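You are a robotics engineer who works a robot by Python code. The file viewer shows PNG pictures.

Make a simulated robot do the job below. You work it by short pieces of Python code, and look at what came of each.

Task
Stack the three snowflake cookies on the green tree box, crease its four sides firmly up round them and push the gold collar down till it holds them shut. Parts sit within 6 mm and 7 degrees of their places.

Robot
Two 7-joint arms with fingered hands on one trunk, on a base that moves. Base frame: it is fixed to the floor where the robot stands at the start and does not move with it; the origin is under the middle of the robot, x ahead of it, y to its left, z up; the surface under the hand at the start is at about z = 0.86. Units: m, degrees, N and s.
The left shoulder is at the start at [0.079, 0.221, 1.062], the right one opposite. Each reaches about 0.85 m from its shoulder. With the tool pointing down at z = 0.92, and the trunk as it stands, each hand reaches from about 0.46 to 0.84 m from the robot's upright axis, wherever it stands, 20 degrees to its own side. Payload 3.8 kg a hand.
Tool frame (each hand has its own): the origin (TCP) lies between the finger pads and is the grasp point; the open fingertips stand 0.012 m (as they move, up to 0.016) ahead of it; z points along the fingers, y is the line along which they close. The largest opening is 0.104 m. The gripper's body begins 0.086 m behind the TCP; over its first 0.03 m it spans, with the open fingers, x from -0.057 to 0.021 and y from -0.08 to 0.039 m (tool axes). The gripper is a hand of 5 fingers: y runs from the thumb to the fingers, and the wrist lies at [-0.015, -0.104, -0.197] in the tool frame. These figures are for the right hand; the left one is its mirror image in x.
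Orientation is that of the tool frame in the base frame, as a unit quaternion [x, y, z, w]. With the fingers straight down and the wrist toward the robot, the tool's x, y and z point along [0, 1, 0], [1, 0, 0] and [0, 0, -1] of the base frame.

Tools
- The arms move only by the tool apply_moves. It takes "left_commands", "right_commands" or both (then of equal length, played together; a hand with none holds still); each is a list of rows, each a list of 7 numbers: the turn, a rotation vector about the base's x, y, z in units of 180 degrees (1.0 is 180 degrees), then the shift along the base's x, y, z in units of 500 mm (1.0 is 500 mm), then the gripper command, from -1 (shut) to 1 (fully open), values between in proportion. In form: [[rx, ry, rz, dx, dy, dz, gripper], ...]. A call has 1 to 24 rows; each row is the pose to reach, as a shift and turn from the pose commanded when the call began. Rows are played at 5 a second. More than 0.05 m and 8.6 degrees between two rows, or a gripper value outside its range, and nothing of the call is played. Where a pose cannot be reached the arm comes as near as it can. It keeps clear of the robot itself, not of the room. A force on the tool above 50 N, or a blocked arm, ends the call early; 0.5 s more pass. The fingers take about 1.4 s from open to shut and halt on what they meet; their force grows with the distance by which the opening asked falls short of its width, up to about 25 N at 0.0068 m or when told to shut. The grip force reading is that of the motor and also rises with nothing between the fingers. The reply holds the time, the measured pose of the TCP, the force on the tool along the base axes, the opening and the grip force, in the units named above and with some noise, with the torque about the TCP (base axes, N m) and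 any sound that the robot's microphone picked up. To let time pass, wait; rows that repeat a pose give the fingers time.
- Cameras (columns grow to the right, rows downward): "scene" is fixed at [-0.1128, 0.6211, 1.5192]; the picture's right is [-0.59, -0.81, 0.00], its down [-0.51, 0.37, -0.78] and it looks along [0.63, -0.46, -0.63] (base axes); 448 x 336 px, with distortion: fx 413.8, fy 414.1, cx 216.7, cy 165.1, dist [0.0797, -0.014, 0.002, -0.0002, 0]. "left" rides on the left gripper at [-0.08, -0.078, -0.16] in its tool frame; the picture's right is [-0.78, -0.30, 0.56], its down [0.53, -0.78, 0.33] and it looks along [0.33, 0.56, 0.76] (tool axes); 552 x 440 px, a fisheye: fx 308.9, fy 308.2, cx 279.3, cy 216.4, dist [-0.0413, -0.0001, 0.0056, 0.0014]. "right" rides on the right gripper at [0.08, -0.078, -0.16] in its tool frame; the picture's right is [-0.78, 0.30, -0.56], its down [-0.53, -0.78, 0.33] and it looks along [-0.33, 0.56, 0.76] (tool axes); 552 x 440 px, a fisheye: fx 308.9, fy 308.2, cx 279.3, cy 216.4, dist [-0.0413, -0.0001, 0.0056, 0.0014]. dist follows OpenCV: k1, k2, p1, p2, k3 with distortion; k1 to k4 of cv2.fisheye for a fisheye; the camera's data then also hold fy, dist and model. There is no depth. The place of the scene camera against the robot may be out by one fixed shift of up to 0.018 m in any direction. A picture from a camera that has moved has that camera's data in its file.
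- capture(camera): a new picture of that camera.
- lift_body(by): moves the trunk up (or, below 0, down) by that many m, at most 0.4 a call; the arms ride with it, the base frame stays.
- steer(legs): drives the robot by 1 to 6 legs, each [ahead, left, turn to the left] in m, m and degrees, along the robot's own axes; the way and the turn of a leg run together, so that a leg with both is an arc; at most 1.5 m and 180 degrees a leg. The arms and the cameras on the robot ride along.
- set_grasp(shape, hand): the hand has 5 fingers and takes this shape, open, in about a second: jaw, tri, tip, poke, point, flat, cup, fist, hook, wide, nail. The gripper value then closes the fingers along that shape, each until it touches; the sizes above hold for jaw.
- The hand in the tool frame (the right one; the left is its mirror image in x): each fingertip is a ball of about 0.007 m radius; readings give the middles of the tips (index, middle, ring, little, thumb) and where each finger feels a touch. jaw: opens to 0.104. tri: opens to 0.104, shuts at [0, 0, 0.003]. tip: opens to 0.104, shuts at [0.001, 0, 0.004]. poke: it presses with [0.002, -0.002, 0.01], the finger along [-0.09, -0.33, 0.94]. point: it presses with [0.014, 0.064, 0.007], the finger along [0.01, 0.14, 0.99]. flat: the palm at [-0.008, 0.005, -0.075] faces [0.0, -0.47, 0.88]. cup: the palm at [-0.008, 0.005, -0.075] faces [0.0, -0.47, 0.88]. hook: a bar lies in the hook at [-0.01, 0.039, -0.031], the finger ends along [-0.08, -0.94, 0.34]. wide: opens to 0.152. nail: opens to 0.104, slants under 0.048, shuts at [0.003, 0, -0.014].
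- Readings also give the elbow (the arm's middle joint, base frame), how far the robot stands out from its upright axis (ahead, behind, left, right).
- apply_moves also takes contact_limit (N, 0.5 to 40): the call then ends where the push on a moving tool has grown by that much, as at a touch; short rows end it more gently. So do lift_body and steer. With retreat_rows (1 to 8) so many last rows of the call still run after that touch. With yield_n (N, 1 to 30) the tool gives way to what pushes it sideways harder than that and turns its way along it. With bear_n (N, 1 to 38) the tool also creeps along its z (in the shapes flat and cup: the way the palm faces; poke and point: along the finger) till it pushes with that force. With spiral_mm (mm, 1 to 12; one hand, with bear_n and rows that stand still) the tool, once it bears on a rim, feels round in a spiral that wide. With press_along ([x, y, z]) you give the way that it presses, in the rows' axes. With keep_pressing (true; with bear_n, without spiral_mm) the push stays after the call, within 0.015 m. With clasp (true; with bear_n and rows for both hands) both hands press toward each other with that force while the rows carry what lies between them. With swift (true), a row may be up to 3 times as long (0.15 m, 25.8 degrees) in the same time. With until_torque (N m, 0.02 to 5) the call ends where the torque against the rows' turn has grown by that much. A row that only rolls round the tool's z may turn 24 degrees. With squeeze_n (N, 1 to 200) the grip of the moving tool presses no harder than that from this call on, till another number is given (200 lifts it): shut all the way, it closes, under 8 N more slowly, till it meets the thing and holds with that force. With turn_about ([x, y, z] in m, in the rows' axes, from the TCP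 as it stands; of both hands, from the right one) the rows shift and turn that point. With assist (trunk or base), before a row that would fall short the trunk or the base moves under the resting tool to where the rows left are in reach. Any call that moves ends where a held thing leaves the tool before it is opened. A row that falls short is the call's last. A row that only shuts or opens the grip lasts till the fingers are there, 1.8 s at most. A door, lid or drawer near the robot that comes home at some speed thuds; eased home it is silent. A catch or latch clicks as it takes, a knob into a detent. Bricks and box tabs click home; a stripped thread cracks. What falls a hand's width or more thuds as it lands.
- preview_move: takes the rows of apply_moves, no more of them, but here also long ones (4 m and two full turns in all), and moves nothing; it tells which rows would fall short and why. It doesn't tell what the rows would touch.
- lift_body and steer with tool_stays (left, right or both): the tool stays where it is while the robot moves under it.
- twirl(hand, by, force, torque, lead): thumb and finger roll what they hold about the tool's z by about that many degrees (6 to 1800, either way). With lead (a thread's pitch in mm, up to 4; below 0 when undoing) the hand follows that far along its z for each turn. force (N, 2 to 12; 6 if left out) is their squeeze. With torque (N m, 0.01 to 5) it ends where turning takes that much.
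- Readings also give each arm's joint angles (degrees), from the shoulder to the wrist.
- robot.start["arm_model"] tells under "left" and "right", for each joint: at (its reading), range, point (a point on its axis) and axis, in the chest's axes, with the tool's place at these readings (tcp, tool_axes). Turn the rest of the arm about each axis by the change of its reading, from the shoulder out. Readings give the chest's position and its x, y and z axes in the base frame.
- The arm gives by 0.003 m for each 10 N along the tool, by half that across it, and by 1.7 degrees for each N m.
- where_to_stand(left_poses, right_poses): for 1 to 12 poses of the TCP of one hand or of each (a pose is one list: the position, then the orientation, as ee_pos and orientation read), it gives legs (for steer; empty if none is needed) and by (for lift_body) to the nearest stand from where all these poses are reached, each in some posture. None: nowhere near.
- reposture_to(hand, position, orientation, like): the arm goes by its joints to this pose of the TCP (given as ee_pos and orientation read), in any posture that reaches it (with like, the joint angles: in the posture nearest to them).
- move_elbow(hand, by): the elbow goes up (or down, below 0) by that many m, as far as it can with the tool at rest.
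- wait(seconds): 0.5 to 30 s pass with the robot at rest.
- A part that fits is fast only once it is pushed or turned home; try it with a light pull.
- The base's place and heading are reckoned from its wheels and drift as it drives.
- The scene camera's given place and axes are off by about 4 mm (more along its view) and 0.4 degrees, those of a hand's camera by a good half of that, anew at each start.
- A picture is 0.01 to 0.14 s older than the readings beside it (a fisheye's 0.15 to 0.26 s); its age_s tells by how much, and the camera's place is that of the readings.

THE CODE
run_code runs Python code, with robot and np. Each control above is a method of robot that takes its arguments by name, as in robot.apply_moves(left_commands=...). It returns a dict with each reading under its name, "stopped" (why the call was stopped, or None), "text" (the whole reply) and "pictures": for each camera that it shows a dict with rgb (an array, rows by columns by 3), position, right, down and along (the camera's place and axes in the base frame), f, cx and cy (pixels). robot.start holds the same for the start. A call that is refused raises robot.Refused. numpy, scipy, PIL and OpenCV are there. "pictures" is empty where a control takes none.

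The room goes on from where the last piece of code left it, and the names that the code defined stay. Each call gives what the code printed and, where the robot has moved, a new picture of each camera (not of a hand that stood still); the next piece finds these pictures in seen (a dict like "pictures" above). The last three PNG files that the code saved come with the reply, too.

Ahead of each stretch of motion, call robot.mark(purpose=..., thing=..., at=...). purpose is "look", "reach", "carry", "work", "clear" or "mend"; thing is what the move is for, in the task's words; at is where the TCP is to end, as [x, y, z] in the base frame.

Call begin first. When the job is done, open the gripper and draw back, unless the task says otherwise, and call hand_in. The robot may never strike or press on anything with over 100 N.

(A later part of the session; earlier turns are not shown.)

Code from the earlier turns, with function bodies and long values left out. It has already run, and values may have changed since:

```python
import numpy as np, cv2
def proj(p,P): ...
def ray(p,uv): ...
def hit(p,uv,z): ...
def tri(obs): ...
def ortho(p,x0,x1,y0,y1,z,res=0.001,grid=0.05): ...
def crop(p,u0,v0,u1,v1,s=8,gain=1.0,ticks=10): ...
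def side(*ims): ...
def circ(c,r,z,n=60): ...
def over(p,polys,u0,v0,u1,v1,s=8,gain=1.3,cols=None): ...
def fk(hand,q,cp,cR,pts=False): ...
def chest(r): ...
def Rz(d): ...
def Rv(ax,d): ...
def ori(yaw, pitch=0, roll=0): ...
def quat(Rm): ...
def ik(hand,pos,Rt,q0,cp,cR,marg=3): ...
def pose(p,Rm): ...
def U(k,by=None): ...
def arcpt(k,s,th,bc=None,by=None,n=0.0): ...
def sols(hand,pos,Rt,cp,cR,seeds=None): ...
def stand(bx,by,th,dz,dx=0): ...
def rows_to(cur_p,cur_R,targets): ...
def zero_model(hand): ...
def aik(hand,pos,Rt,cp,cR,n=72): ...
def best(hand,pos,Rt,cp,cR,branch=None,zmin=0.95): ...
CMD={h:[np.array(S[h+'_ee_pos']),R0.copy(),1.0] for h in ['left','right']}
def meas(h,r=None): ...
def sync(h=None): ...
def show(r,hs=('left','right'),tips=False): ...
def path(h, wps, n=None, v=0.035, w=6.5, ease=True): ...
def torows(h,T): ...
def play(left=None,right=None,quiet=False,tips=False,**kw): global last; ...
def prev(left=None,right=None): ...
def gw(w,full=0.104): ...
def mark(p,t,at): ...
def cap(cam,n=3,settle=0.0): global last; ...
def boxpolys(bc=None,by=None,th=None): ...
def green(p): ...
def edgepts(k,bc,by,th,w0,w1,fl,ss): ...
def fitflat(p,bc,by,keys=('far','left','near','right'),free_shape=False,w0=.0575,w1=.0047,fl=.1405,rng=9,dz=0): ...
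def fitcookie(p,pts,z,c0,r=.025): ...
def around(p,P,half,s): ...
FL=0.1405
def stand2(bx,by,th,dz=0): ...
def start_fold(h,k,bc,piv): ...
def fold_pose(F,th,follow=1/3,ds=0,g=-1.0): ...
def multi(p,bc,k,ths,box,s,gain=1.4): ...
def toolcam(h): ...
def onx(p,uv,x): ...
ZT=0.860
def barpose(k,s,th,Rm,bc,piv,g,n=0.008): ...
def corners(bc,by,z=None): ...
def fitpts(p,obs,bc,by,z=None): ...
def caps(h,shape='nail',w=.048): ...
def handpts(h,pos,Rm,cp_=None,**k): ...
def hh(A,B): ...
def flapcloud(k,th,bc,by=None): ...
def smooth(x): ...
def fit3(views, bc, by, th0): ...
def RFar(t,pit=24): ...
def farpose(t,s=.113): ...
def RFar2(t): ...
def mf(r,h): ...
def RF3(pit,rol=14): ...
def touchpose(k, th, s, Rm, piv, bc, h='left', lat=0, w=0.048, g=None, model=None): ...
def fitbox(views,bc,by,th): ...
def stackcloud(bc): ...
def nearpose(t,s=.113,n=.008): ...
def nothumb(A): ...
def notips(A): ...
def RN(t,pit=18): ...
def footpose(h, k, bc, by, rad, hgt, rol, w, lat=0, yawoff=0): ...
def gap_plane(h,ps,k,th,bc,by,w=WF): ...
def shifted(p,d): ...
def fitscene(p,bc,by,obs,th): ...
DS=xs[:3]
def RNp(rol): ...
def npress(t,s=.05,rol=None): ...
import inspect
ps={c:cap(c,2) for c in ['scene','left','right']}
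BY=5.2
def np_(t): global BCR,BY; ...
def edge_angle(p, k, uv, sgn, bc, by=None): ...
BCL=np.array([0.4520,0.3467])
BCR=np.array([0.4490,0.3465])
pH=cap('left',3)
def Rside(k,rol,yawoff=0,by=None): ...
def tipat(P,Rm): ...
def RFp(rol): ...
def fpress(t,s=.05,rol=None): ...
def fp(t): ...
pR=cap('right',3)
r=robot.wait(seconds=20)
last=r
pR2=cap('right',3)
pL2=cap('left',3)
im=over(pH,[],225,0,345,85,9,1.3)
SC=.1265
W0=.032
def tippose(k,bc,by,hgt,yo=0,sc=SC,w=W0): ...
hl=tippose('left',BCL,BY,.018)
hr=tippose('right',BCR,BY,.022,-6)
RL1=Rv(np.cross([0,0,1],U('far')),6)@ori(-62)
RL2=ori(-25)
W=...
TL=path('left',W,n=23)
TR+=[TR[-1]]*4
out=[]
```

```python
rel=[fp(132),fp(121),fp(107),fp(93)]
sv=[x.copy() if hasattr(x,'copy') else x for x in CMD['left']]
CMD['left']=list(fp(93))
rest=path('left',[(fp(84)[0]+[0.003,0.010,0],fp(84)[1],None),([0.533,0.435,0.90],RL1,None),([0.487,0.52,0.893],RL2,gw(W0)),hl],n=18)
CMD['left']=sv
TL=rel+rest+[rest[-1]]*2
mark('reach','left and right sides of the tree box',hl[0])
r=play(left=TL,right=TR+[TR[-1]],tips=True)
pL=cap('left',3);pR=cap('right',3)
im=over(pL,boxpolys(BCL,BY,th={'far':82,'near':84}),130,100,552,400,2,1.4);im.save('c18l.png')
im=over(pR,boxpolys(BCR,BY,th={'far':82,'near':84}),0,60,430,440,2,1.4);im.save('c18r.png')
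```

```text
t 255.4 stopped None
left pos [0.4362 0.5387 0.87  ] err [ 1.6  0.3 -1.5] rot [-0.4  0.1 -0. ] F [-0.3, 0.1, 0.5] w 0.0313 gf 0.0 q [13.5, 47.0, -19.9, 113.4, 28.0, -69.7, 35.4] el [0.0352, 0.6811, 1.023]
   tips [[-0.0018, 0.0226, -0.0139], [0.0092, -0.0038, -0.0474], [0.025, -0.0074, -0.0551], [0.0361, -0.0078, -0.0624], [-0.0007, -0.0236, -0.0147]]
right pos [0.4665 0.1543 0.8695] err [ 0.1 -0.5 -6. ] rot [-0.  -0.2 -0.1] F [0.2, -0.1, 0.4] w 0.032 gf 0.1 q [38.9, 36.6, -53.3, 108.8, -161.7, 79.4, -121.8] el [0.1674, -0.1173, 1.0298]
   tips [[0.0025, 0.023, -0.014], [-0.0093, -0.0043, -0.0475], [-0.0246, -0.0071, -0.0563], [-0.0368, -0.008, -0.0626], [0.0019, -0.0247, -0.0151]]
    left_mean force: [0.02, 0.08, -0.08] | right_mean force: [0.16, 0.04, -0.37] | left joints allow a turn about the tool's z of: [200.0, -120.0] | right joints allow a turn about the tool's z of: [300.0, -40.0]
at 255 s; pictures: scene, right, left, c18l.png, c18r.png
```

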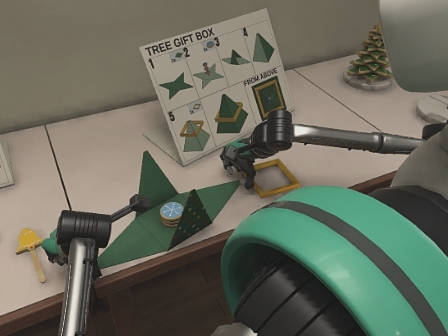

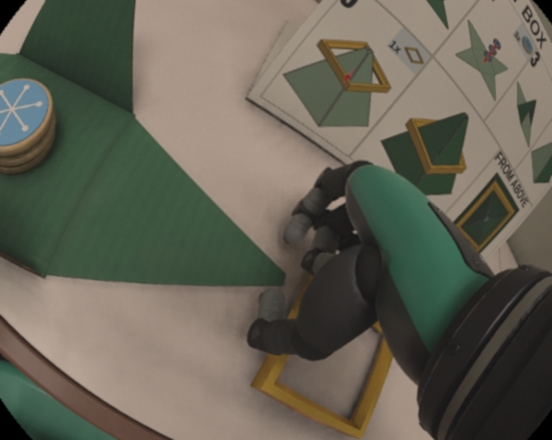

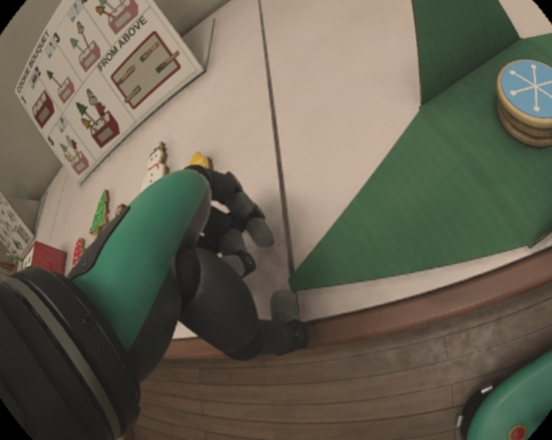

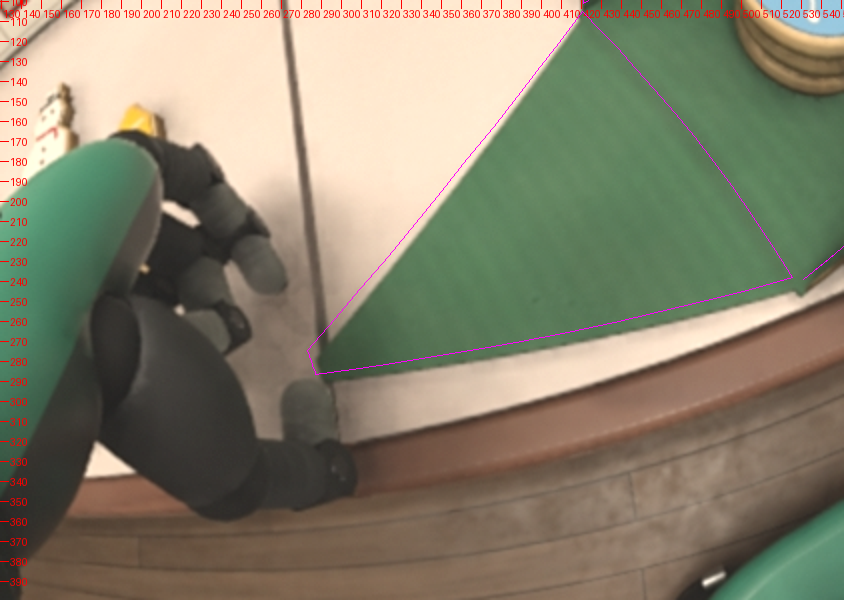

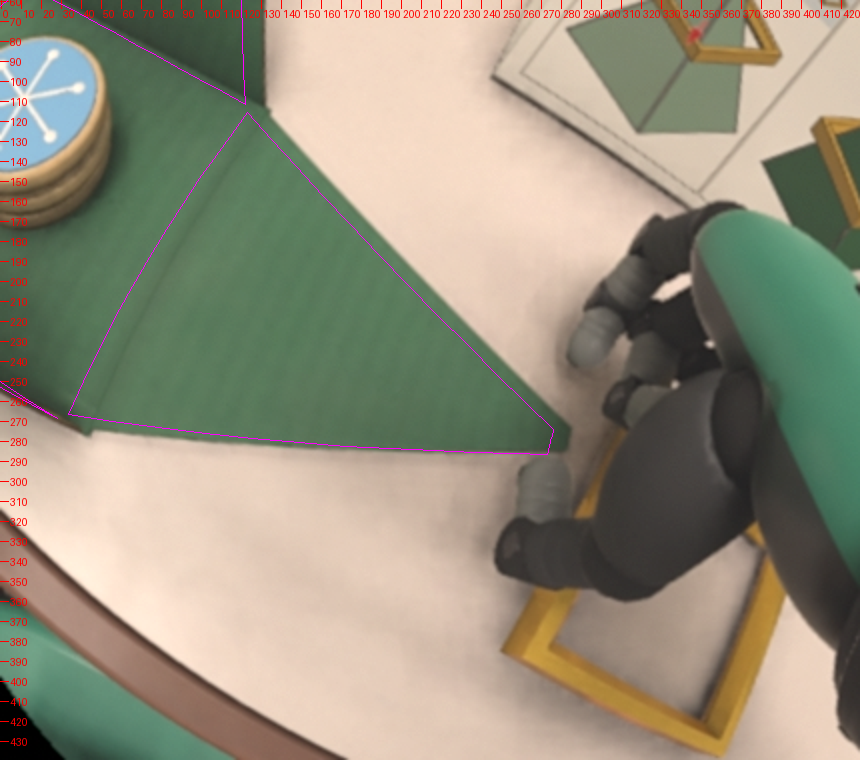

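```python
CMD['right'][0]=meas('right')[0].copy()
fl=fitflat(pL,BCL,BY,keys=('left',),rng=12);fr=fitflat(pR,BCR+[0,-.004],BY,keys=('right',),rng=12);print(fl,fr)
im=over(pL,boxpolys(fl[0][:2],fl[0][2]),250,230,340,320,9,1.6);im.save('c19l.png')
im=over(pR,boxpolys(fr[0][:2],fr[0][2]),230,230,430,440,5,1.5);im.save('c19r.png')
```

```text
(array([0.45  , 0.3373, 5.3247, 0.0575, 0.0047, 0.1405]), 19, np.float64(0.54)) (array([ 0.4449,  0.2951, 11.8684,  0.0575,  0.0047,  0.1405]), 5, np.float64(0.01))
at 255 s; pictures: c19l.png, c19r.png
```

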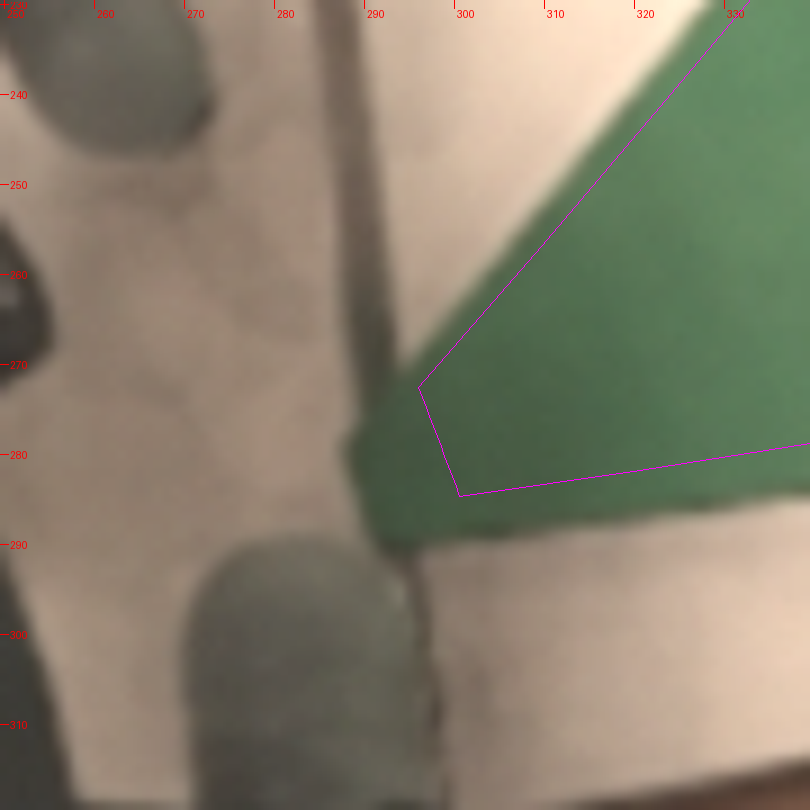

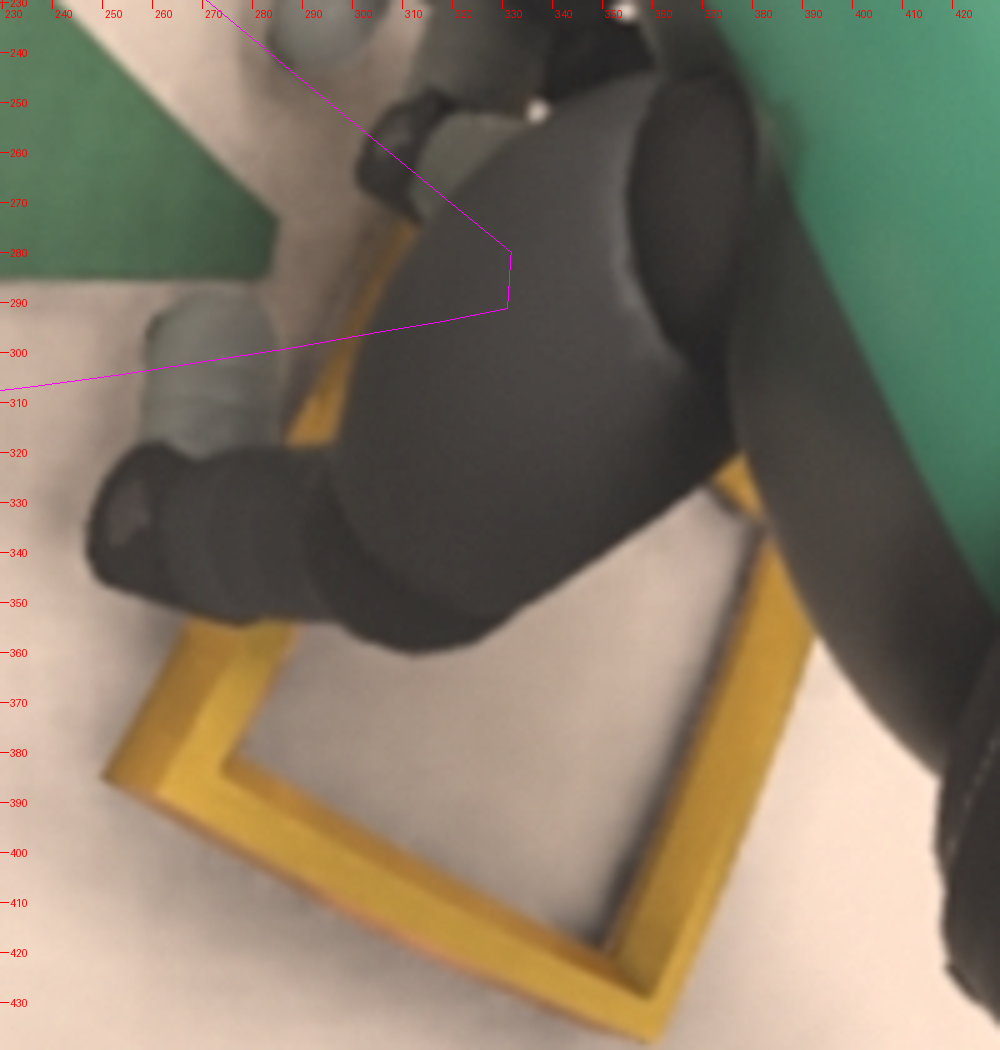

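```python
zl=ZT+.0025;zr=ZT+.0012
tl=hit(pL,[(287.7,278.5),(292,290.5),(421.5,106),(529,246)],zl);print(tl,np.linalg.norm(tl[2]-tl[3]))
tr=hit(pR,[(285.5,273.5),(283.5,285.5),(134,115),(46,277)],zr);print(tr,np.linalg.norm(tr[2]-tr[3]))
def axis(t):
    tip=t[:2].mean(0);h=t[2:].mean(0);u=(tip-h);L=np.linalg.norm(u);return tip,h,u/L,L
aL=axis(tl);aR=axis(tr);print(aL,np.degrees(np.arctan2(aL[2][1],aL[2][0]))-90);print(aR,np.degrees(np.arctan2(aR[2][1],aR[2][0]))+90)
co=hit(pR,[(250,385),(312,258)],ZT);print(co);print(hit(pR,[(261,388),(361,438.5)],ZT+.011))
```

```text
[[0.434  0.5425 0.8625]
 [0.4251 0.5417 0.8625]
 [0.5008 0.4108 0.8625]
 [0.3856 0.4012 0.8625]] 0.11566831110961563
[[0.4755 0.1418 0.8612]
 [0.4667 0.1404 0.8612]
 [0.5159 0.2873 0.8612]
 [0.3976 0.2735 0.8612]] 0.11912802157149703
(array([0.4295, 0.5421, 0.8625]), array([0.4432, 0.406 , 0.8625]), array([-0.1  ,  0.995,  0.   ]), np.float64(0.1367822864172867)) 5.741142046871786
(array([0.4711, 0.1411, 0.8612]), array([0.4568, 0.2804, 0.8612]), array([ 0.1023, -0.9948,  0.    ]), np.float64(0.14009324039824886)) 5.871050381649994
[[0.3953 0.1403 0.86  ]
 [0.4985 0.1233 0.86  ]]
[[0.3953 0.1389 0.871 ]
 [0.3736 0.0373 0.871 ]]
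at 255 s; pictures: none, as the robot has not moved
```

```python
BY=5.8
BCL=np.array([0.4505,0.3452]);BCR=np.array([0.4508,0.3395])
tL=np.array([0.4305,0.5435,0]);tR=np.array([0.4711,0.1411,0])
PLt=tL-U('left')*.007;PRt=tR-U('right')*.007
PLt[2]=.857;PRt[2]=.857
oL=CMD['left'][0]-meas('left')[0];oL[2]=0;print(oL)
TL=path('left',[(PLt+oL+[0,0,.004],ori(BY),None),(PLt+oL,ori(BY),None)],n=4)
TR=path('right',[(PRt+[0,0,.004],None,None),(PRt,None,None)],n=4)
mark('reach','left and right sides of the tree box',PLt)
r=play(left=TL,right=TR,quiet=True)
r=play(left=[tuple(CMD['left'])]*3,right=[tuple(CMD['right'])]*3,bear_n=3,tips=True)
pL=cap('left',3);pR=cap('right',3)
def tipmarks(h):
    pm,Rm=meas(h);t=np.array(last[h+'_fingertips']);return [circ((pm+Rm@t[i])[:2],.007,(pm+Rm@t[i])[2]) for i in (0,4)]
im=side(over(pL,tipmarks('left'),230,190,350,350,5,1.8),over(pR,tipmarks('right'),220,190,340,350,5,1.8));im.save('c20.png')
```

```text
[-0.0016 -0.0003  0.    ]
t 257.6 stopped None
left pos [0.4308 0.5347 0.8528] err [0. 0. 0.] rot [-0.4 -0.1 -0.2] F [1.0, 1.3, 1.5] w 0.0314 gf 0.0 q [11.4, 46.4, -20.5, 113.1, 25.6, -67.8, 36.7] el [0.0269, 0.677, 1.021]
   tips [[-0.0018, 0.0226, -0.0139], [0.0092, -0.0038, -0.0474], [0.025, -0.0074, -0.0551], [0.0361, -0.0078, -0.0624], [-0.0007, -0.0236, -0.0147]]
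right pos [0.4701 0.1485 0.8541] err [0. 0. 0.] rot [-0.  -0.2 -0.1] F [-0.8, 0.2, -0.4] w 0.032 gf 0.0 q [38.0, 37.2, -53.8, 107.0, -162.2, 76.6, -121.8] el [0.1626, -0.1223, 1.0278]
   tips [[0.0025, 0.023, -0.014], [-0.0093, -0.0043, -0.0475], [-0.0246, -0.0071, -0.0563], [-0.0368, -0.008, -0.0626], [0.0019, -0.0247, -0.0151]]
    left_mean force: [0.09, -0.24, -0.17] | left_touch: [[-0.0066, 0.0188, -0.0075], -, -, -, -] | right_mean force: [0.49, 0.01, -0.54] | left joints allow a turn about the tool's z of: [200.0, -120.0] | right joints allow a turn about the tool's z of: [310.0, -40.0]
at 258 s; pictures: scene, right, left, c20.png
```

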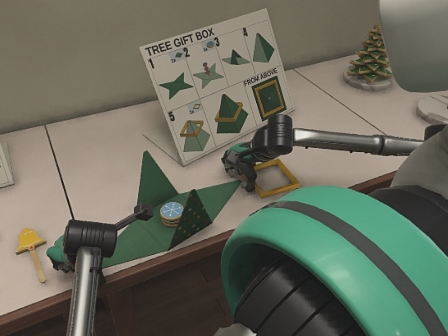

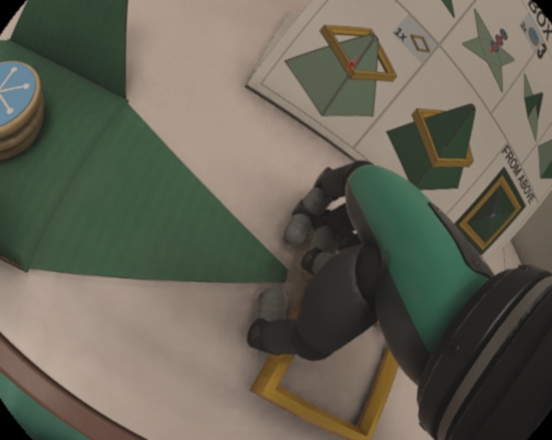

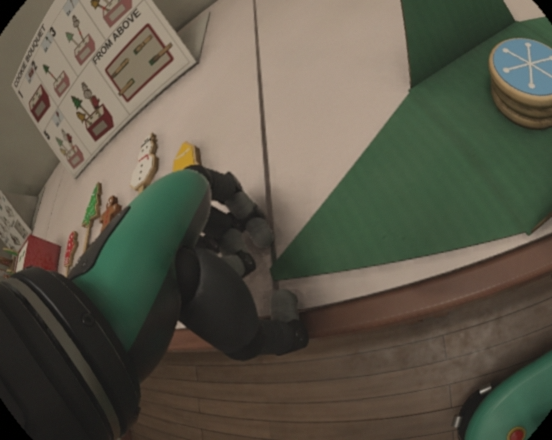

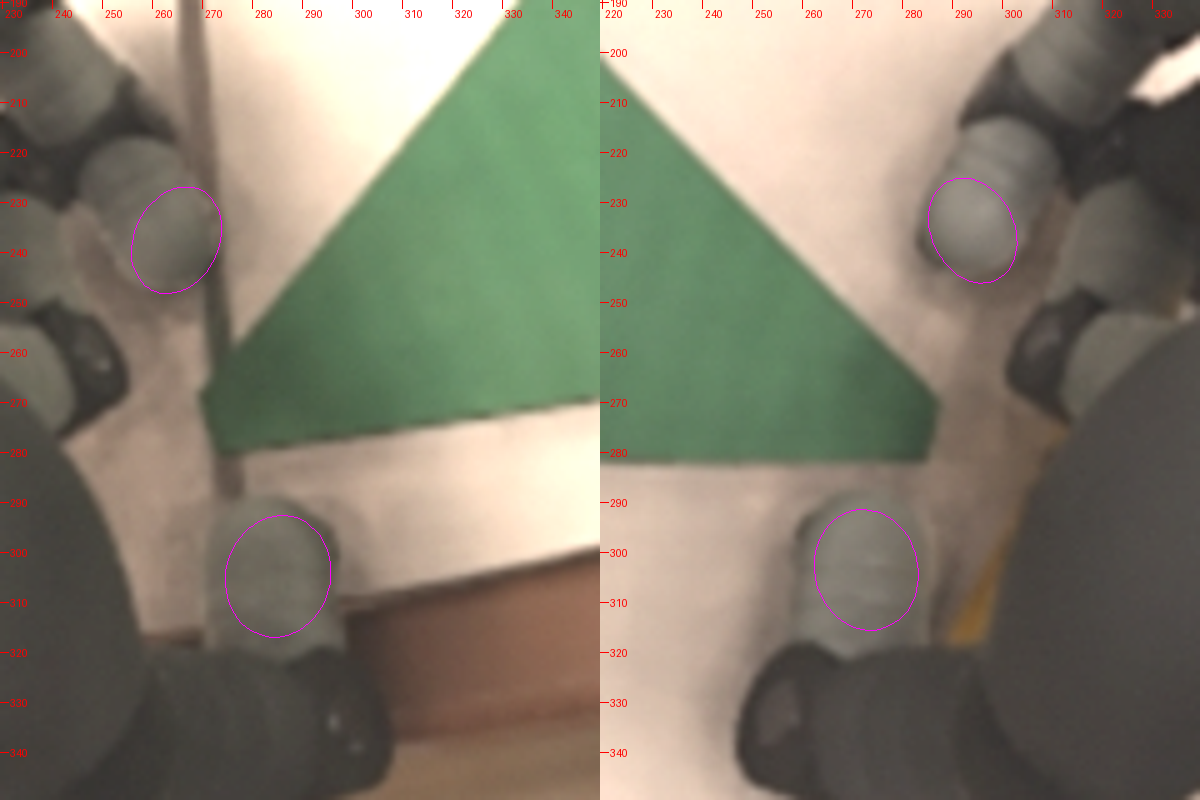

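```python
for h,p,uv,zt in (('left',pL,[(269.3,268.5),(273,280.5)],-.0085),('right',pR,[(287.5,270),(285,282)],-.007)):
    pm,Rm=meas(h);P=hit(p,uv,pm[2]-zt);print(h,P.round(4),((P-pm)@Rm).round(4))
```

```text
left [[0.4351 0.5402 0.8613]
 [0.4267 0.5395 0.8613]] [[ 0.005   0.0049 -0.0085]
 [ 0.0051 -0.0036 -0.0085]]
right [[0.473  0.1439 0.8611]
 [0.4647 0.143  0.8611]] [[-0.0046  0.003  -0.007 ]
 [-0.0056 -0.0053 -0.007 ]]
at 258 s; pictures: none, as the robot has not moved
```

```python
cl=tuple(CMD['left']);cr=tuple(CMD['right'])
r=play(left=[cl]*5,right=[cr]*5,bear_n=3)
if min(r['left_contact_force'][2],r['right_contact_force'][2])>1.5:
    cl=(CMD['left'][0],CMD['left'][1],-1.);cr=(CMD['right'][0],CMD['right'][1],-1.)
    mark('work','left and right sides of the tree box',cl[0])
    r=play(left=[cl]*2,right=[cr]*2,bear_n=3,squeeze_n=5,tips=True)
    pL=cap('left',3);pR=cap('right',3)
    im=side(over(pL,[],230,190,350,350,5,1.8),over(pR,[],220,190,340,350,5,1.8));im.save('c21.png')
```

```text
t 259.1 stopped None
left pos [0.4306 0.5343 0.8531] err [0. 0. 0.] rot [-0.6 -0.3 -0.1] F [-0.4, 0.1, 4.5] w 0.031 gf 0.0 q [11.3, 46.3, -20.5, 113.1, 25.5, -67.7, 36.7] el [0.0269, 0.677, 1.021]
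right pos [0.4685 0.1495 0.8542] err [0. 0. 0.] rot [-0.  -0.3 -0.1] F [0.2, -0.8, 3.0] w 0.0324 gf 0.1 q [37.9, 37.2, -54.0, 106.9, -162.4, 76.2, -121.7] el [0.1626, -0.1223, 1.0278]
    left_mean force: [-0.26, 0.35, 2.89] | left_touch: [[-0.0055, 0.019, -0.0054], -, -, -, -] | right_mean force: [0.41, -0.18, 2.3] | right_touch: [[0.006, 0.0186, -0.0066], -, -, -, [0.0022, -0.0239, -0.0075]] | left joints allow a turn about the tool's z of: [200.0, -120.0] | right joints allow a turn about the tool's z of: [310.0, -40.0]
t 260.4 stopped None
left pos [0.4316 0.5346 0.8538] err [0. 0. 0.] rot [-0.6 -0.2 -0.1] F [0.8, 0.7, 2.9] w 0.0103 gf 4.7 q [11.5, 46.3, -20.5, 113.0, 25.6, -67.8, 36.6] el [0.0254, 0.6767, 1.0207]
   tips [[-0.0035, 0.0118, -0.0123], [0.0092, -0.0038, -0.0474], [0.025, -0.0074, -0.0551], [0.0361, -0.0078, -0.0624], [-0.002, -0.0148, -0.0139]]
right pos [0.4685 0.1497 0.8542] err [0. 0. 0.] rot [-0.  -0.2 -0.1] F [-1.1, 0.8, 3.6] w 0.0135 gf 4.4 q [37.9, 37.2, -54.0, 106.8, -162.3, 76.2, -121.7] el [0.1626, -0.1223, 1.0278]
   tips [[0.0031, 0.0128, -0.0145], [-0.0096, -0.0047, -0.0476], [-0.0246, -0.0071, -0.0563], [-0.0368, -0.008, -0.0626], [0.002, -0.0166, -0.0152]]
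    left_mean force: [0.57, 0.71, 3.06] | left_touch: [[-0.0073, 0.0075, -0.0055], -, -, -, [-0.006, -0.0115, -0.0065]] | right_mean force: [0.28, -0.27, 2.8] | right_touch: [[0.0064, 0.0099, -0.0068], -, -, -, [0.0058, -0.0121, -0.0082]] | left joints allow a turn about the tool's z of: [200.0, -120.0] | right joints allow a turn about the tool's z of: [310.0, -40.0]
at 260 s; pictures: scene, right, left, c21.png
```

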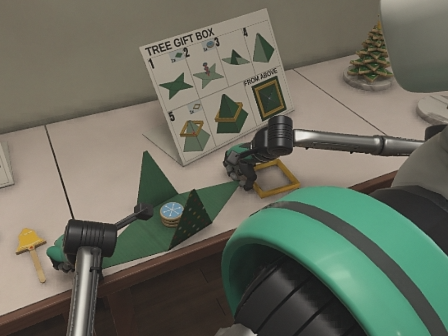

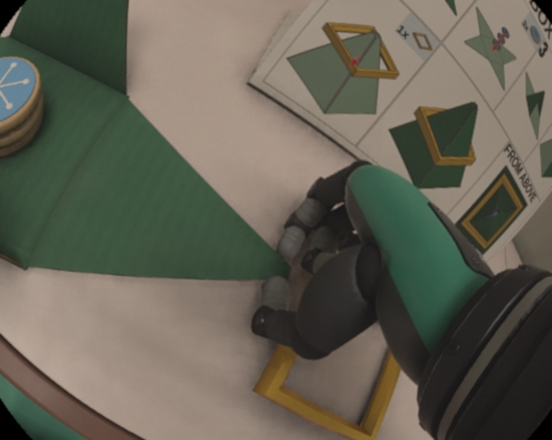

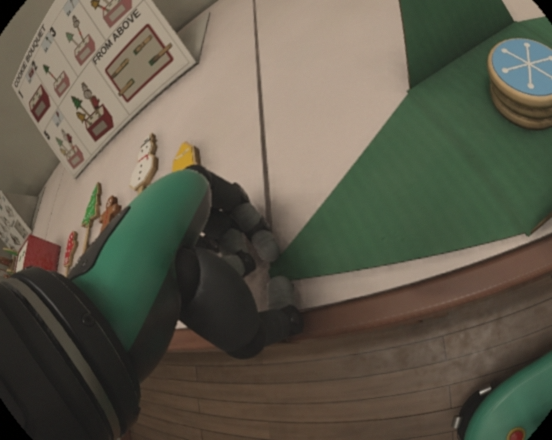

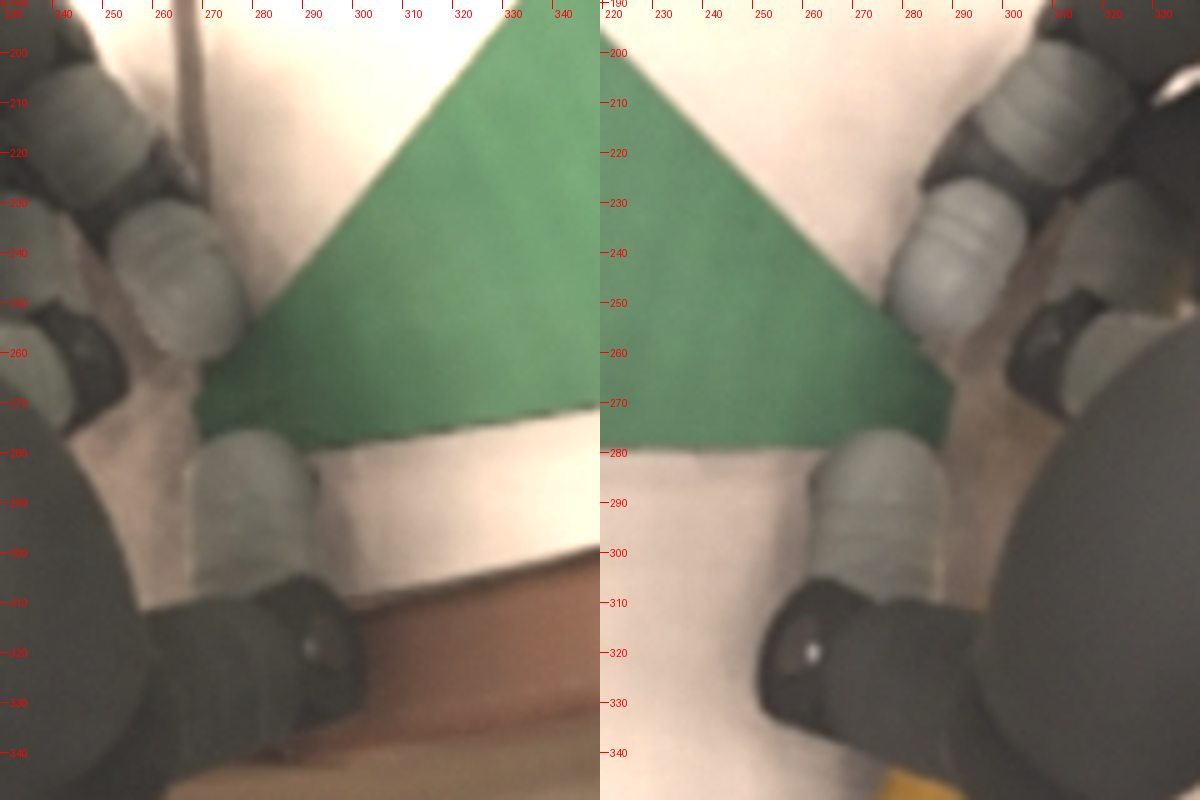

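```python
FLf=start_fold('left','left',BCL,[-.0065,0,-.007]);FRf=start_fold('right','right',BCR,[.0065,0,-.007])
def rho(th):return 22*smooth((th-55)/42)-6*np.sin(np.pi*min(th,55)/55)*0
def fpose(F,th,ds=None,g=-1.,ro=None):
    ds=-.0012*min(1,th/40) if ds is None else ds
    t=np.radians(th);u=F['u'];Z=np.array([0,0,1.]);s=F['s0']+ds
    P=F['H']+s*(np.cos(t)*u+np.sin(t)*Z)+Z*F['dz']*(1-smooth(th/40))
    Rm=Rv(np.cross(Z,u),rho(th) if ro is None else ro)@F['R']
    return (P-Rm@F['piv'],Rm,g)
for th in (0,30,55,70,80,90,97,102):
    a=fpose(FLf,th);b=fpose(FRf,th);A=handpts('left',a[0],a[1],w=.012);B=handpts('right',b[0],b[1],w=.012)
    print(th,a[0].round(4),b[0].round(4),hh(A,B)[0],[hh(X,flapcloud(k,83,BCL))[0] for X in (A,B) for k in ('near','far')])
ths=[2,5,9,13.5,18,23,28,33,38,43,48,52,55,55,55]
TL=[fpose(FLf,t) for t in ths];TR=[fpose(FRf,t) for t in ths]
prev(left=TL+[fpose(FLf,t) for t in (62,70,78,86,93,100)],right=TR+[fpose(FRf,t) for t in (62,70,78,86,93,100)])
```

```text
s0 0.1249209488728104 lat -0.00030700841185369096 dz 0.00037390559520333877
s0 0.12515917145522948 lat -0.0008334435886882697 dz 0.0007001148650336297
0 [0.4316 0.5347 0.8539] [0.4685 0.1497 0.8542] 157 [82, 123, 78, 134]
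30 [0.4333 0.5173 0.9156] [0.4667 0.1672 0.9157] 122 [97, 127, 95, 136]
55 [0.437  0.481  0.9548] [0.463  0.2035 0.955 ] 49 [108, 109, 109, 119]
70 [0.44   0.4517 0.9691] [0.46   0.2329 0.9693] 32 [89, 91, 90, 100]
80 [0.4422 0.4299 0.974 ] [0.4578 0.2547 0.9742] 40 [74, 77, 75, 85]
90 [0.4445 0.4076 0.9754] [0.4556 0.277  0.9756] 38 [58, 61, 59, 69]
97 [0.446  0.3923 0.9744] [0.454  0.2923 0.9746] 19 [48, 50, 48, 58]
102 [0.4471 0.3817 0.9726] [0.4529 0.3029 0.9728] -2 [41, 42, 41, 50]
every row is in reach
left fingertips at the last pose, as now bent (base frame): [[0.457, 0.39, 0.985], [0.439, 0.413, 1.011], [0.434, 0.43, 1.013], [0.432, 0.443, 1.015], [0.431, 0.389, 0.985]]
right fingertips at the last pose, as now bent (base frame): [[0.468, 0.296, 0.985], [0.452, 0.272, 1.012], [0.449, 0.254, 1.014], [0.448, 0.242, 1.015], [0.439, 0.294, 0.986]]
at 260 s; pictures: scene
```

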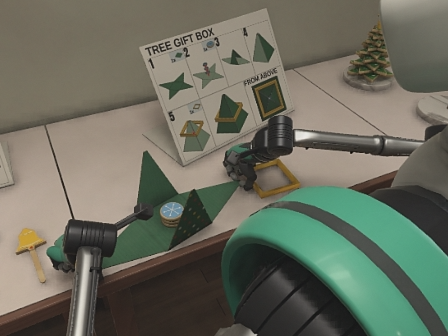

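```python
mark('work','left and right sides of the tree box',TL[-1][0])
r=play(left=TL,right=TR,tips=True)
pL=cap('left',3);pR=cap('right',3)
im=side(over(pL,[],230,190,350,350,5,1.8),over(pR,[],220,190,340,350,5,1.8));im.save('c22.png')
```

```text
t 263.6 stopped None
left pos [0.4352 0.4831 0.955 ] err [-1.8  2.1  0.2] rot [-0.1 -0.3  0.1] F [1.0, 4.2, 6.5] w 0.0089 gf 5.0 q [25.3, 41.6, -23.3, 121.2, 27.4, -87.9, 39.5] el [0.0845, 0.661, 1.0236]
   tips [[-0.0035, 0.0118, -0.0123], [0.0078, -0.0035, -0.0564], [0.0245, -0.0043, -0.0641], [0.0364, -0.0068, -0.0688], [-0.002, -0.0143, -0.0148]]
right pos [0.4629 0.2019 0.955 ] err [-0.1 -1.6 -0. ] rot [-0.  -0.3 -0.1] F [-1.1, -3.8, 5.4] w 0.0117 gf 4.9 q [54.8, 32.7, -59.7, 111.4, -153.0, 91.0, -116.3] el [0.2179, -0.0958, 1.0708]
   tips [[0.0026, 0.0118, -0.014], [-0.0075, -0.0029, -0.0567], [-0.0259, -0.0049, -0.064], [-0.0371, -0.0059, -0.0692], [0.0003, -0.0156, -0.0151]]
    left_mean force: [-0.13, 5.46, 6.11] | left_touch: [[-0.0051, 0.0058, -0.0106], -, -, -, [-0.0065, -0.0089, -0.0078]] | right_mean force: [-0.79, -4.63, 5.02] | right_touch: [[0.0036, 0.0083, -0.0114], -, -, -, [0.0071, -0.0112, -0.0067]] | left joints allow a turn about the tool's z of: [210.0, -40.0] | right joints allow a turn about the tool's z of: [290.0, -50.0]
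at 264 s; pictures: scene, right, left, c22.png
```

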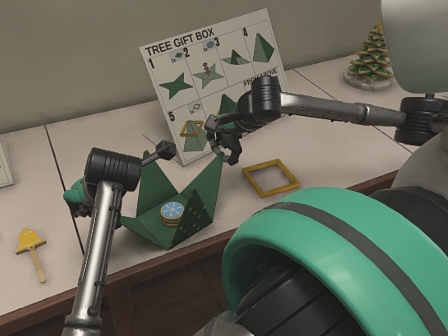

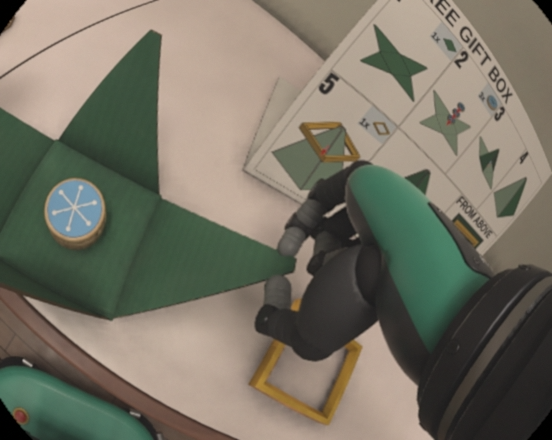

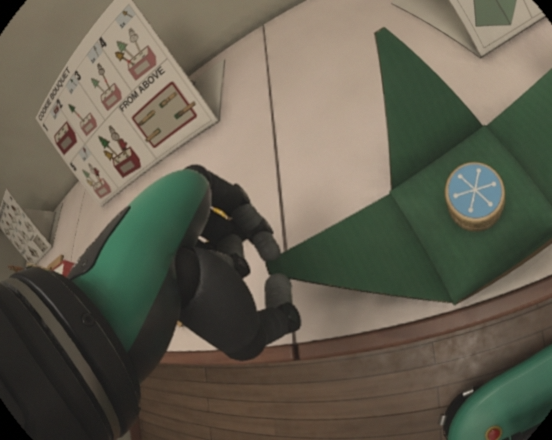

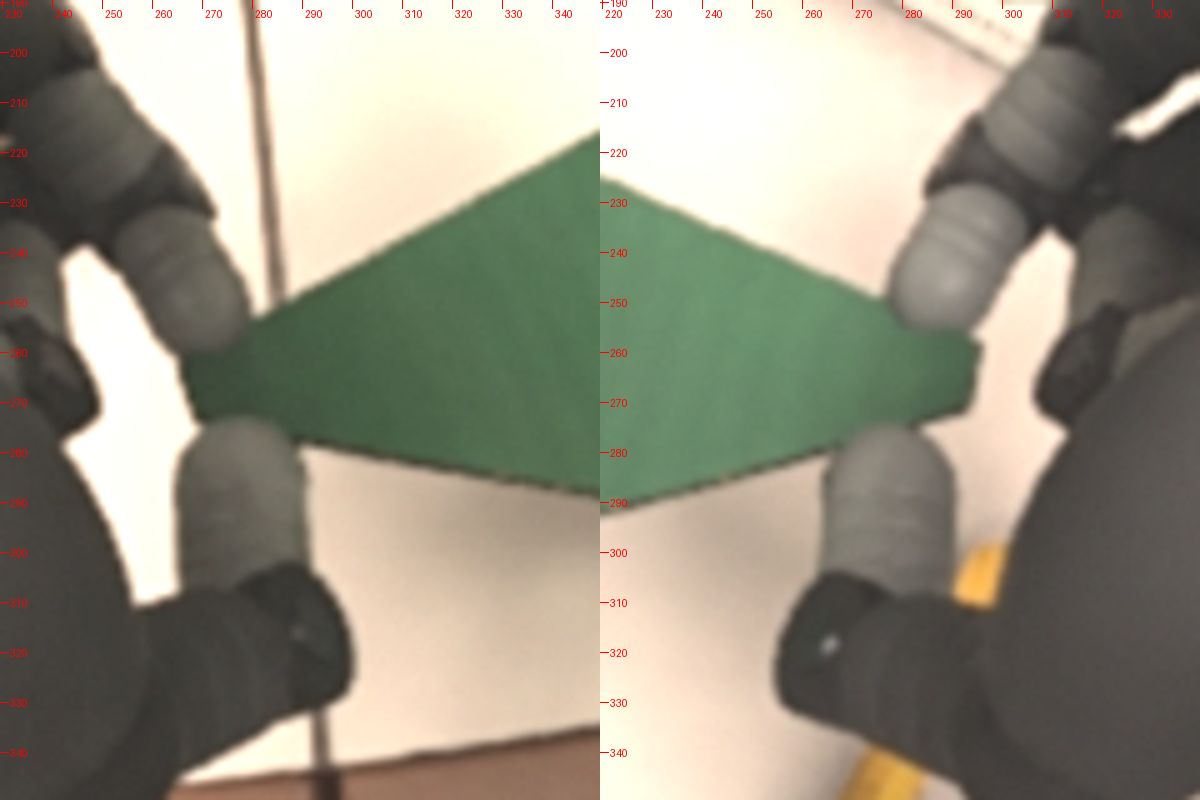

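```python
im=side(over(pL,[],380,110,552,310,3,1.4),over(pR,[],0,120,180,330,3,1.4));im.save('c23.png')
def refold(F,relief=.002):
    h=F['h'];sg=1 if h=='right' else -1
    piv=np.array([sg*.003,0,-.0135]);P=CMD[h][0]+CMD[h][1]@piv-F['H']
    G=dict(F);G['piv']=piv;G['s0']=np.hypot(P@F['u'],P[2])+relief;G['dz']=0;print(h,G['s0'],np.degrees(np.arctan2(P[2],P@F['u'])),P@F['v']);G['H']=F['H']+F['v']*(P@F['v']);return G
GL=refold(FLf);GR=refold(FRf)
def gp(G,th,ro,ds=0,g=-1.):return fpose(G,th,ds=ds,g=g,ro=ro)
def chk(a,b,wl=.012,wr=.012):
    A=handpts('left',a[0],a[1],w=wl);B=handpts('right',b[0],b[1],w=wr)
    return [hh(A,B)[0]]+[hh(X,flapcloud(k,83,BCL))[0] for X in (A,B) for k in ('near','far')]
for (tl_,rl_,tr_,rr_) in [(70,3,57,12),(85,7,59,22),(100,12,60,28),(118,15,60,32),(134,17,60,34),(110,25,70,32),(90,33,90,28),(84,36,110,26),(84,38,134,27)]:
    print(tl_,tr_,chk(gp(GL,tl_,rl_),gp(GR,tr_,rr_)))
S=[(70,3,57,12),(85,7,59,22),(100,12,60,28),(118,15,60,32),(134,17,60,34),(110,25,70,32),(90,33,90,28),(84,36,110,26),(84,38,134,27)]
prev(left=[gp(GL,s[0],s[1]) for s in S],right=[gp(GR,s[2],s[3]) for s in S])
```

```text
left 0.1330557843941296 55.37651387812712 -5.147349991609023e-18
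right 0.1332808238593995 55.38416115166131 -0.00040228002672501974
70 57 [64, 89, 90, 109, 118]
85 59 [71, 64, 65, 107, 114]
100 60 [69, 41, 40, 106, 113]
118 60 [53, 31, 24, 106, 112]
134 60 [37, 24, 24, 106, 112]
110 70 [79, 32, 28, 91, 98]
90 90 [91, 56, 59, 57, 66]
84 110 [62, 66, 68, 31, 34]
84 134 [26, 66, 68, 22, 23]
every row is in reach
left fingertips at the last pose, as now bent (base frame): [[0.453, 0.42, 0.99], [0.436, 0.454, 1.018], [0.432, 0.471, 1.013], [0.43, 0.484, 1.01], [0.428, 0.419, 0.991]]
right fingertips at the last pose, as now bent (base frame): [[0.459, 0.372, 0.954], [0.446, 0.343, 0.988], [0.444, 0.324, 0.986], [0.443, 0.311, 0.985], [0.432, 0.37, 0.955]]
at 264 s; pictures: scene, c23.png
```

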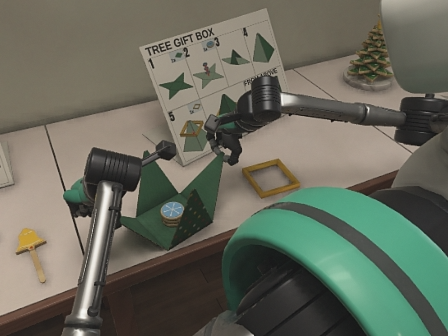

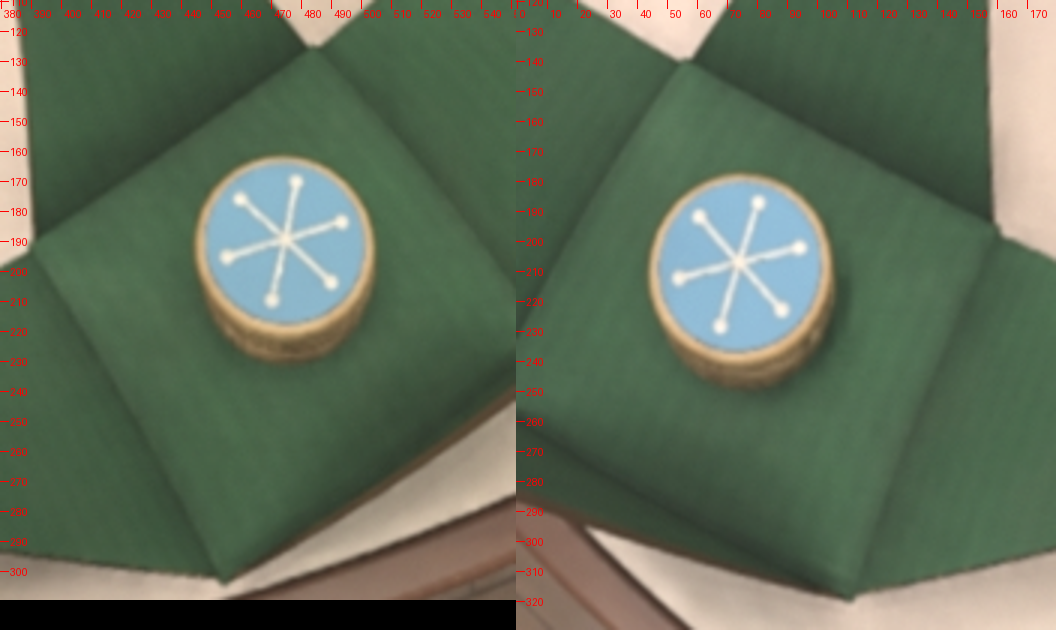

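```python
xl,e=fitbox([(pL,{'FL':(391.5,191),'FR':(484.5,125.5),'NL':(454.5,303.5),'cookie':(475,189.3),'far':(380.5,29.5)})],BCL,BY,{'far':82});print(xl,e)
xr,e=fitbox([(pR,{'FL':(56,140),'FR':(160.5,196),'NR':(111,319),'cookie':(74,207),'far':(156,32.5)})],BCR,BY,{'far':82});print(xr,e)
S=np.array([(55.4,0,55.4,0),(70,3,57,12),(85,7,59,22),(100,12,60,28)])
u=np.array([.15,.4,.7,1,1.3,1.6,1.9,2.2,2.5,2.75,2.92,3,3,3]);Q=np.array([np.interp(u,range(4),S[:,i]) for i in range(4)]).T
TL=[gp(GL,q[0],q[1],ds=-.002*max(0,1-i/2)) for i,q in enumerate(Q)];TR=[gp(GR,q[2],q[3],ds=-.002*max(0,1-i/2)) for i,q in enumerate(Q)]
mark('work','left side of the tree box',TL[-1][0])
r=play(left=TL,right=TR,tips=True)
pL=cap('left',3);pR=cap('right',3)
im=side(over(pL,[],230,190,350,350,5,1.8),over(pR,[],220,190,340,350,5,1.8));im.save('c24.png')
```

```text
[ 0.4518  0.3434  6.1961 80.0259  0.4536  0.3444] [-1.   0.8 -0.1  0.3  0.2 -0.2  0.   0.   0.4 -1.   0.   0. ]
[ 0.4519  0.3405  6.099  80.0559  0.4533  0.3413] [ 0.3  0.3 -0.7  0.3  0.2 -0.5 -0.   0.   0.1  0.1  0.   0. ]
t 266.1 stopped stopped in row 11 (left hand): the held thing left the tool; the commanded pose is now the measured one
left pos [0.4418 0.4027 0.9769] err [0. 0. 0.] rot [0. 0. 0.] F [0.6, 0.2, -0.6] w 0.0014 gf 3.4 q [30.2, 31.6, -27.0, 120.8, 26.2, -91.3, 45.7] el [0.1125, 0.6184, 1.0093]
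   tips [[-0.0037, 0.005, -0.0143], [0.0082, -0.0026, -0.0538], [0.0251, -0.006, -0.0614], [0.0352, -0.007, -0.0673], [-0.0028, -0.0101, -0.0157]]
right pos [0.4632 0.215  0.9595] err [0. 0. 0.] rot [0. 0. 0.] F [0.0, 0.1, 0.4] w 0.0029 gf 2.8 q [44.6, 40.7, -49.1, 114.3, -140.7, 70.0, -112.5] el [0.1766, -0.1367, 1.0564]
   tips [[0.0037, 0.0063, -0.0144], [-0.008, -0.0044, -0.0545], [-0.0248, -0.0063, -0.0612], [-0.0355, -0.0072, -0.067], [0.003, -0.0093, -0.016]]
    left_touch: [[-0.0088, 0.0036, -0.0139], -, -, -, -] | left joints allow a turn about the tool's z of: [220.0, -40.0] | right joints allow a turn about the tool's z of: [300.0, -40.0] | stopped in row 11 (left hand): the held thing left the tool; the commanded pose is now the measured one
at 266 s; pictures: scene, right, left, c24.png
```

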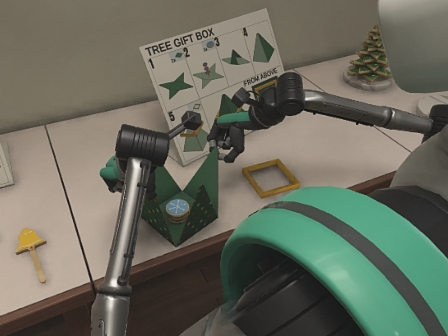

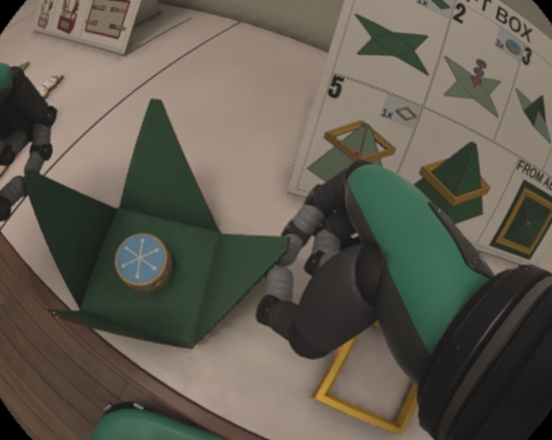

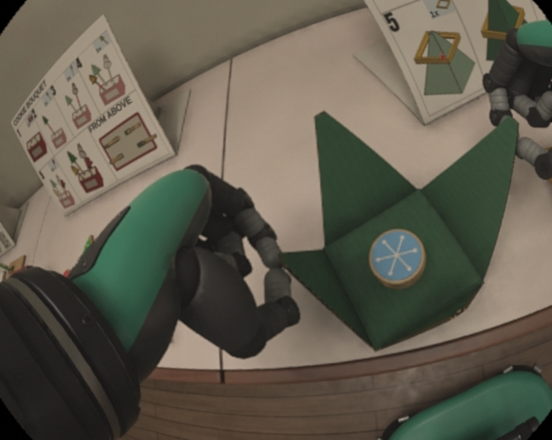

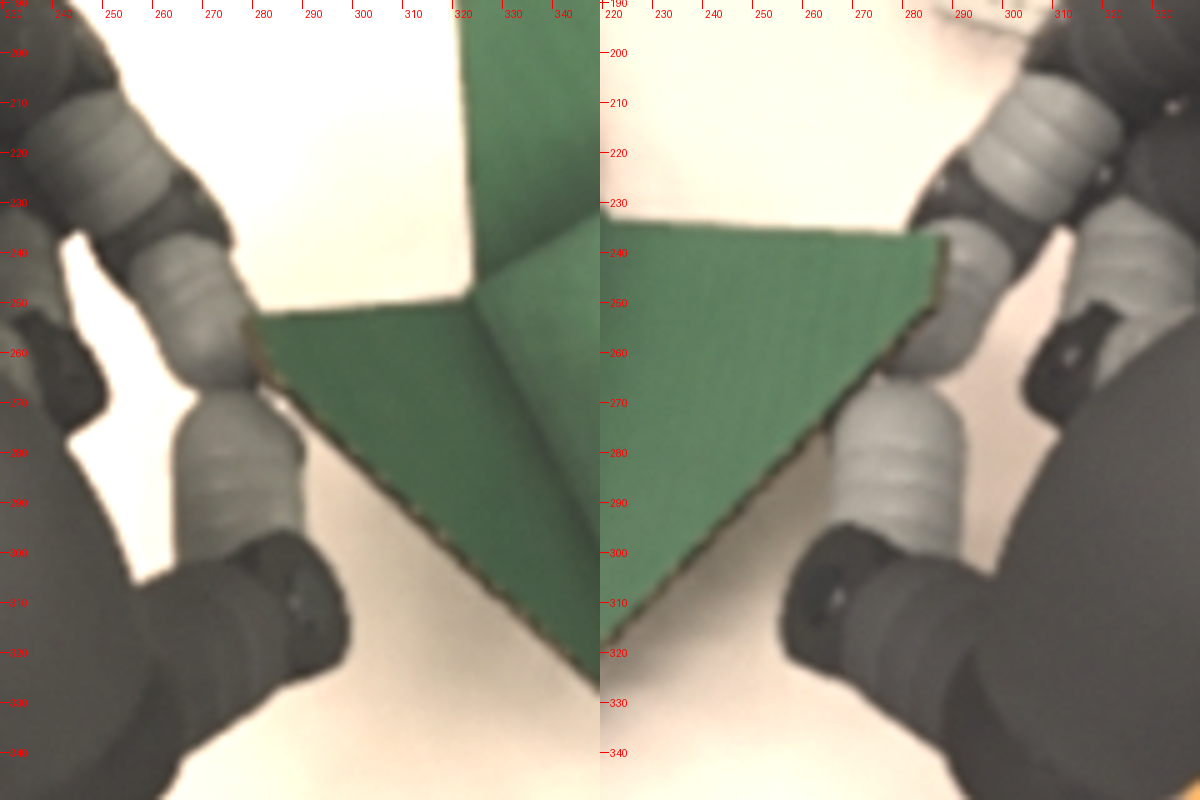

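```python
pL=cap('left',3);pR=cap('right',3)
im=over(pL,[],260,100,540,360,4,1.4);im.save('c25l.png')
im=over(pR,[],10,80,310,360,4,1.4);im.save('c25r.png')
rr=pL['rs'][-1];print(rr.get('t'),last['t'])
```

```text
None 266.1
at 266 s; pictures: c25l.png, c25r.png
```

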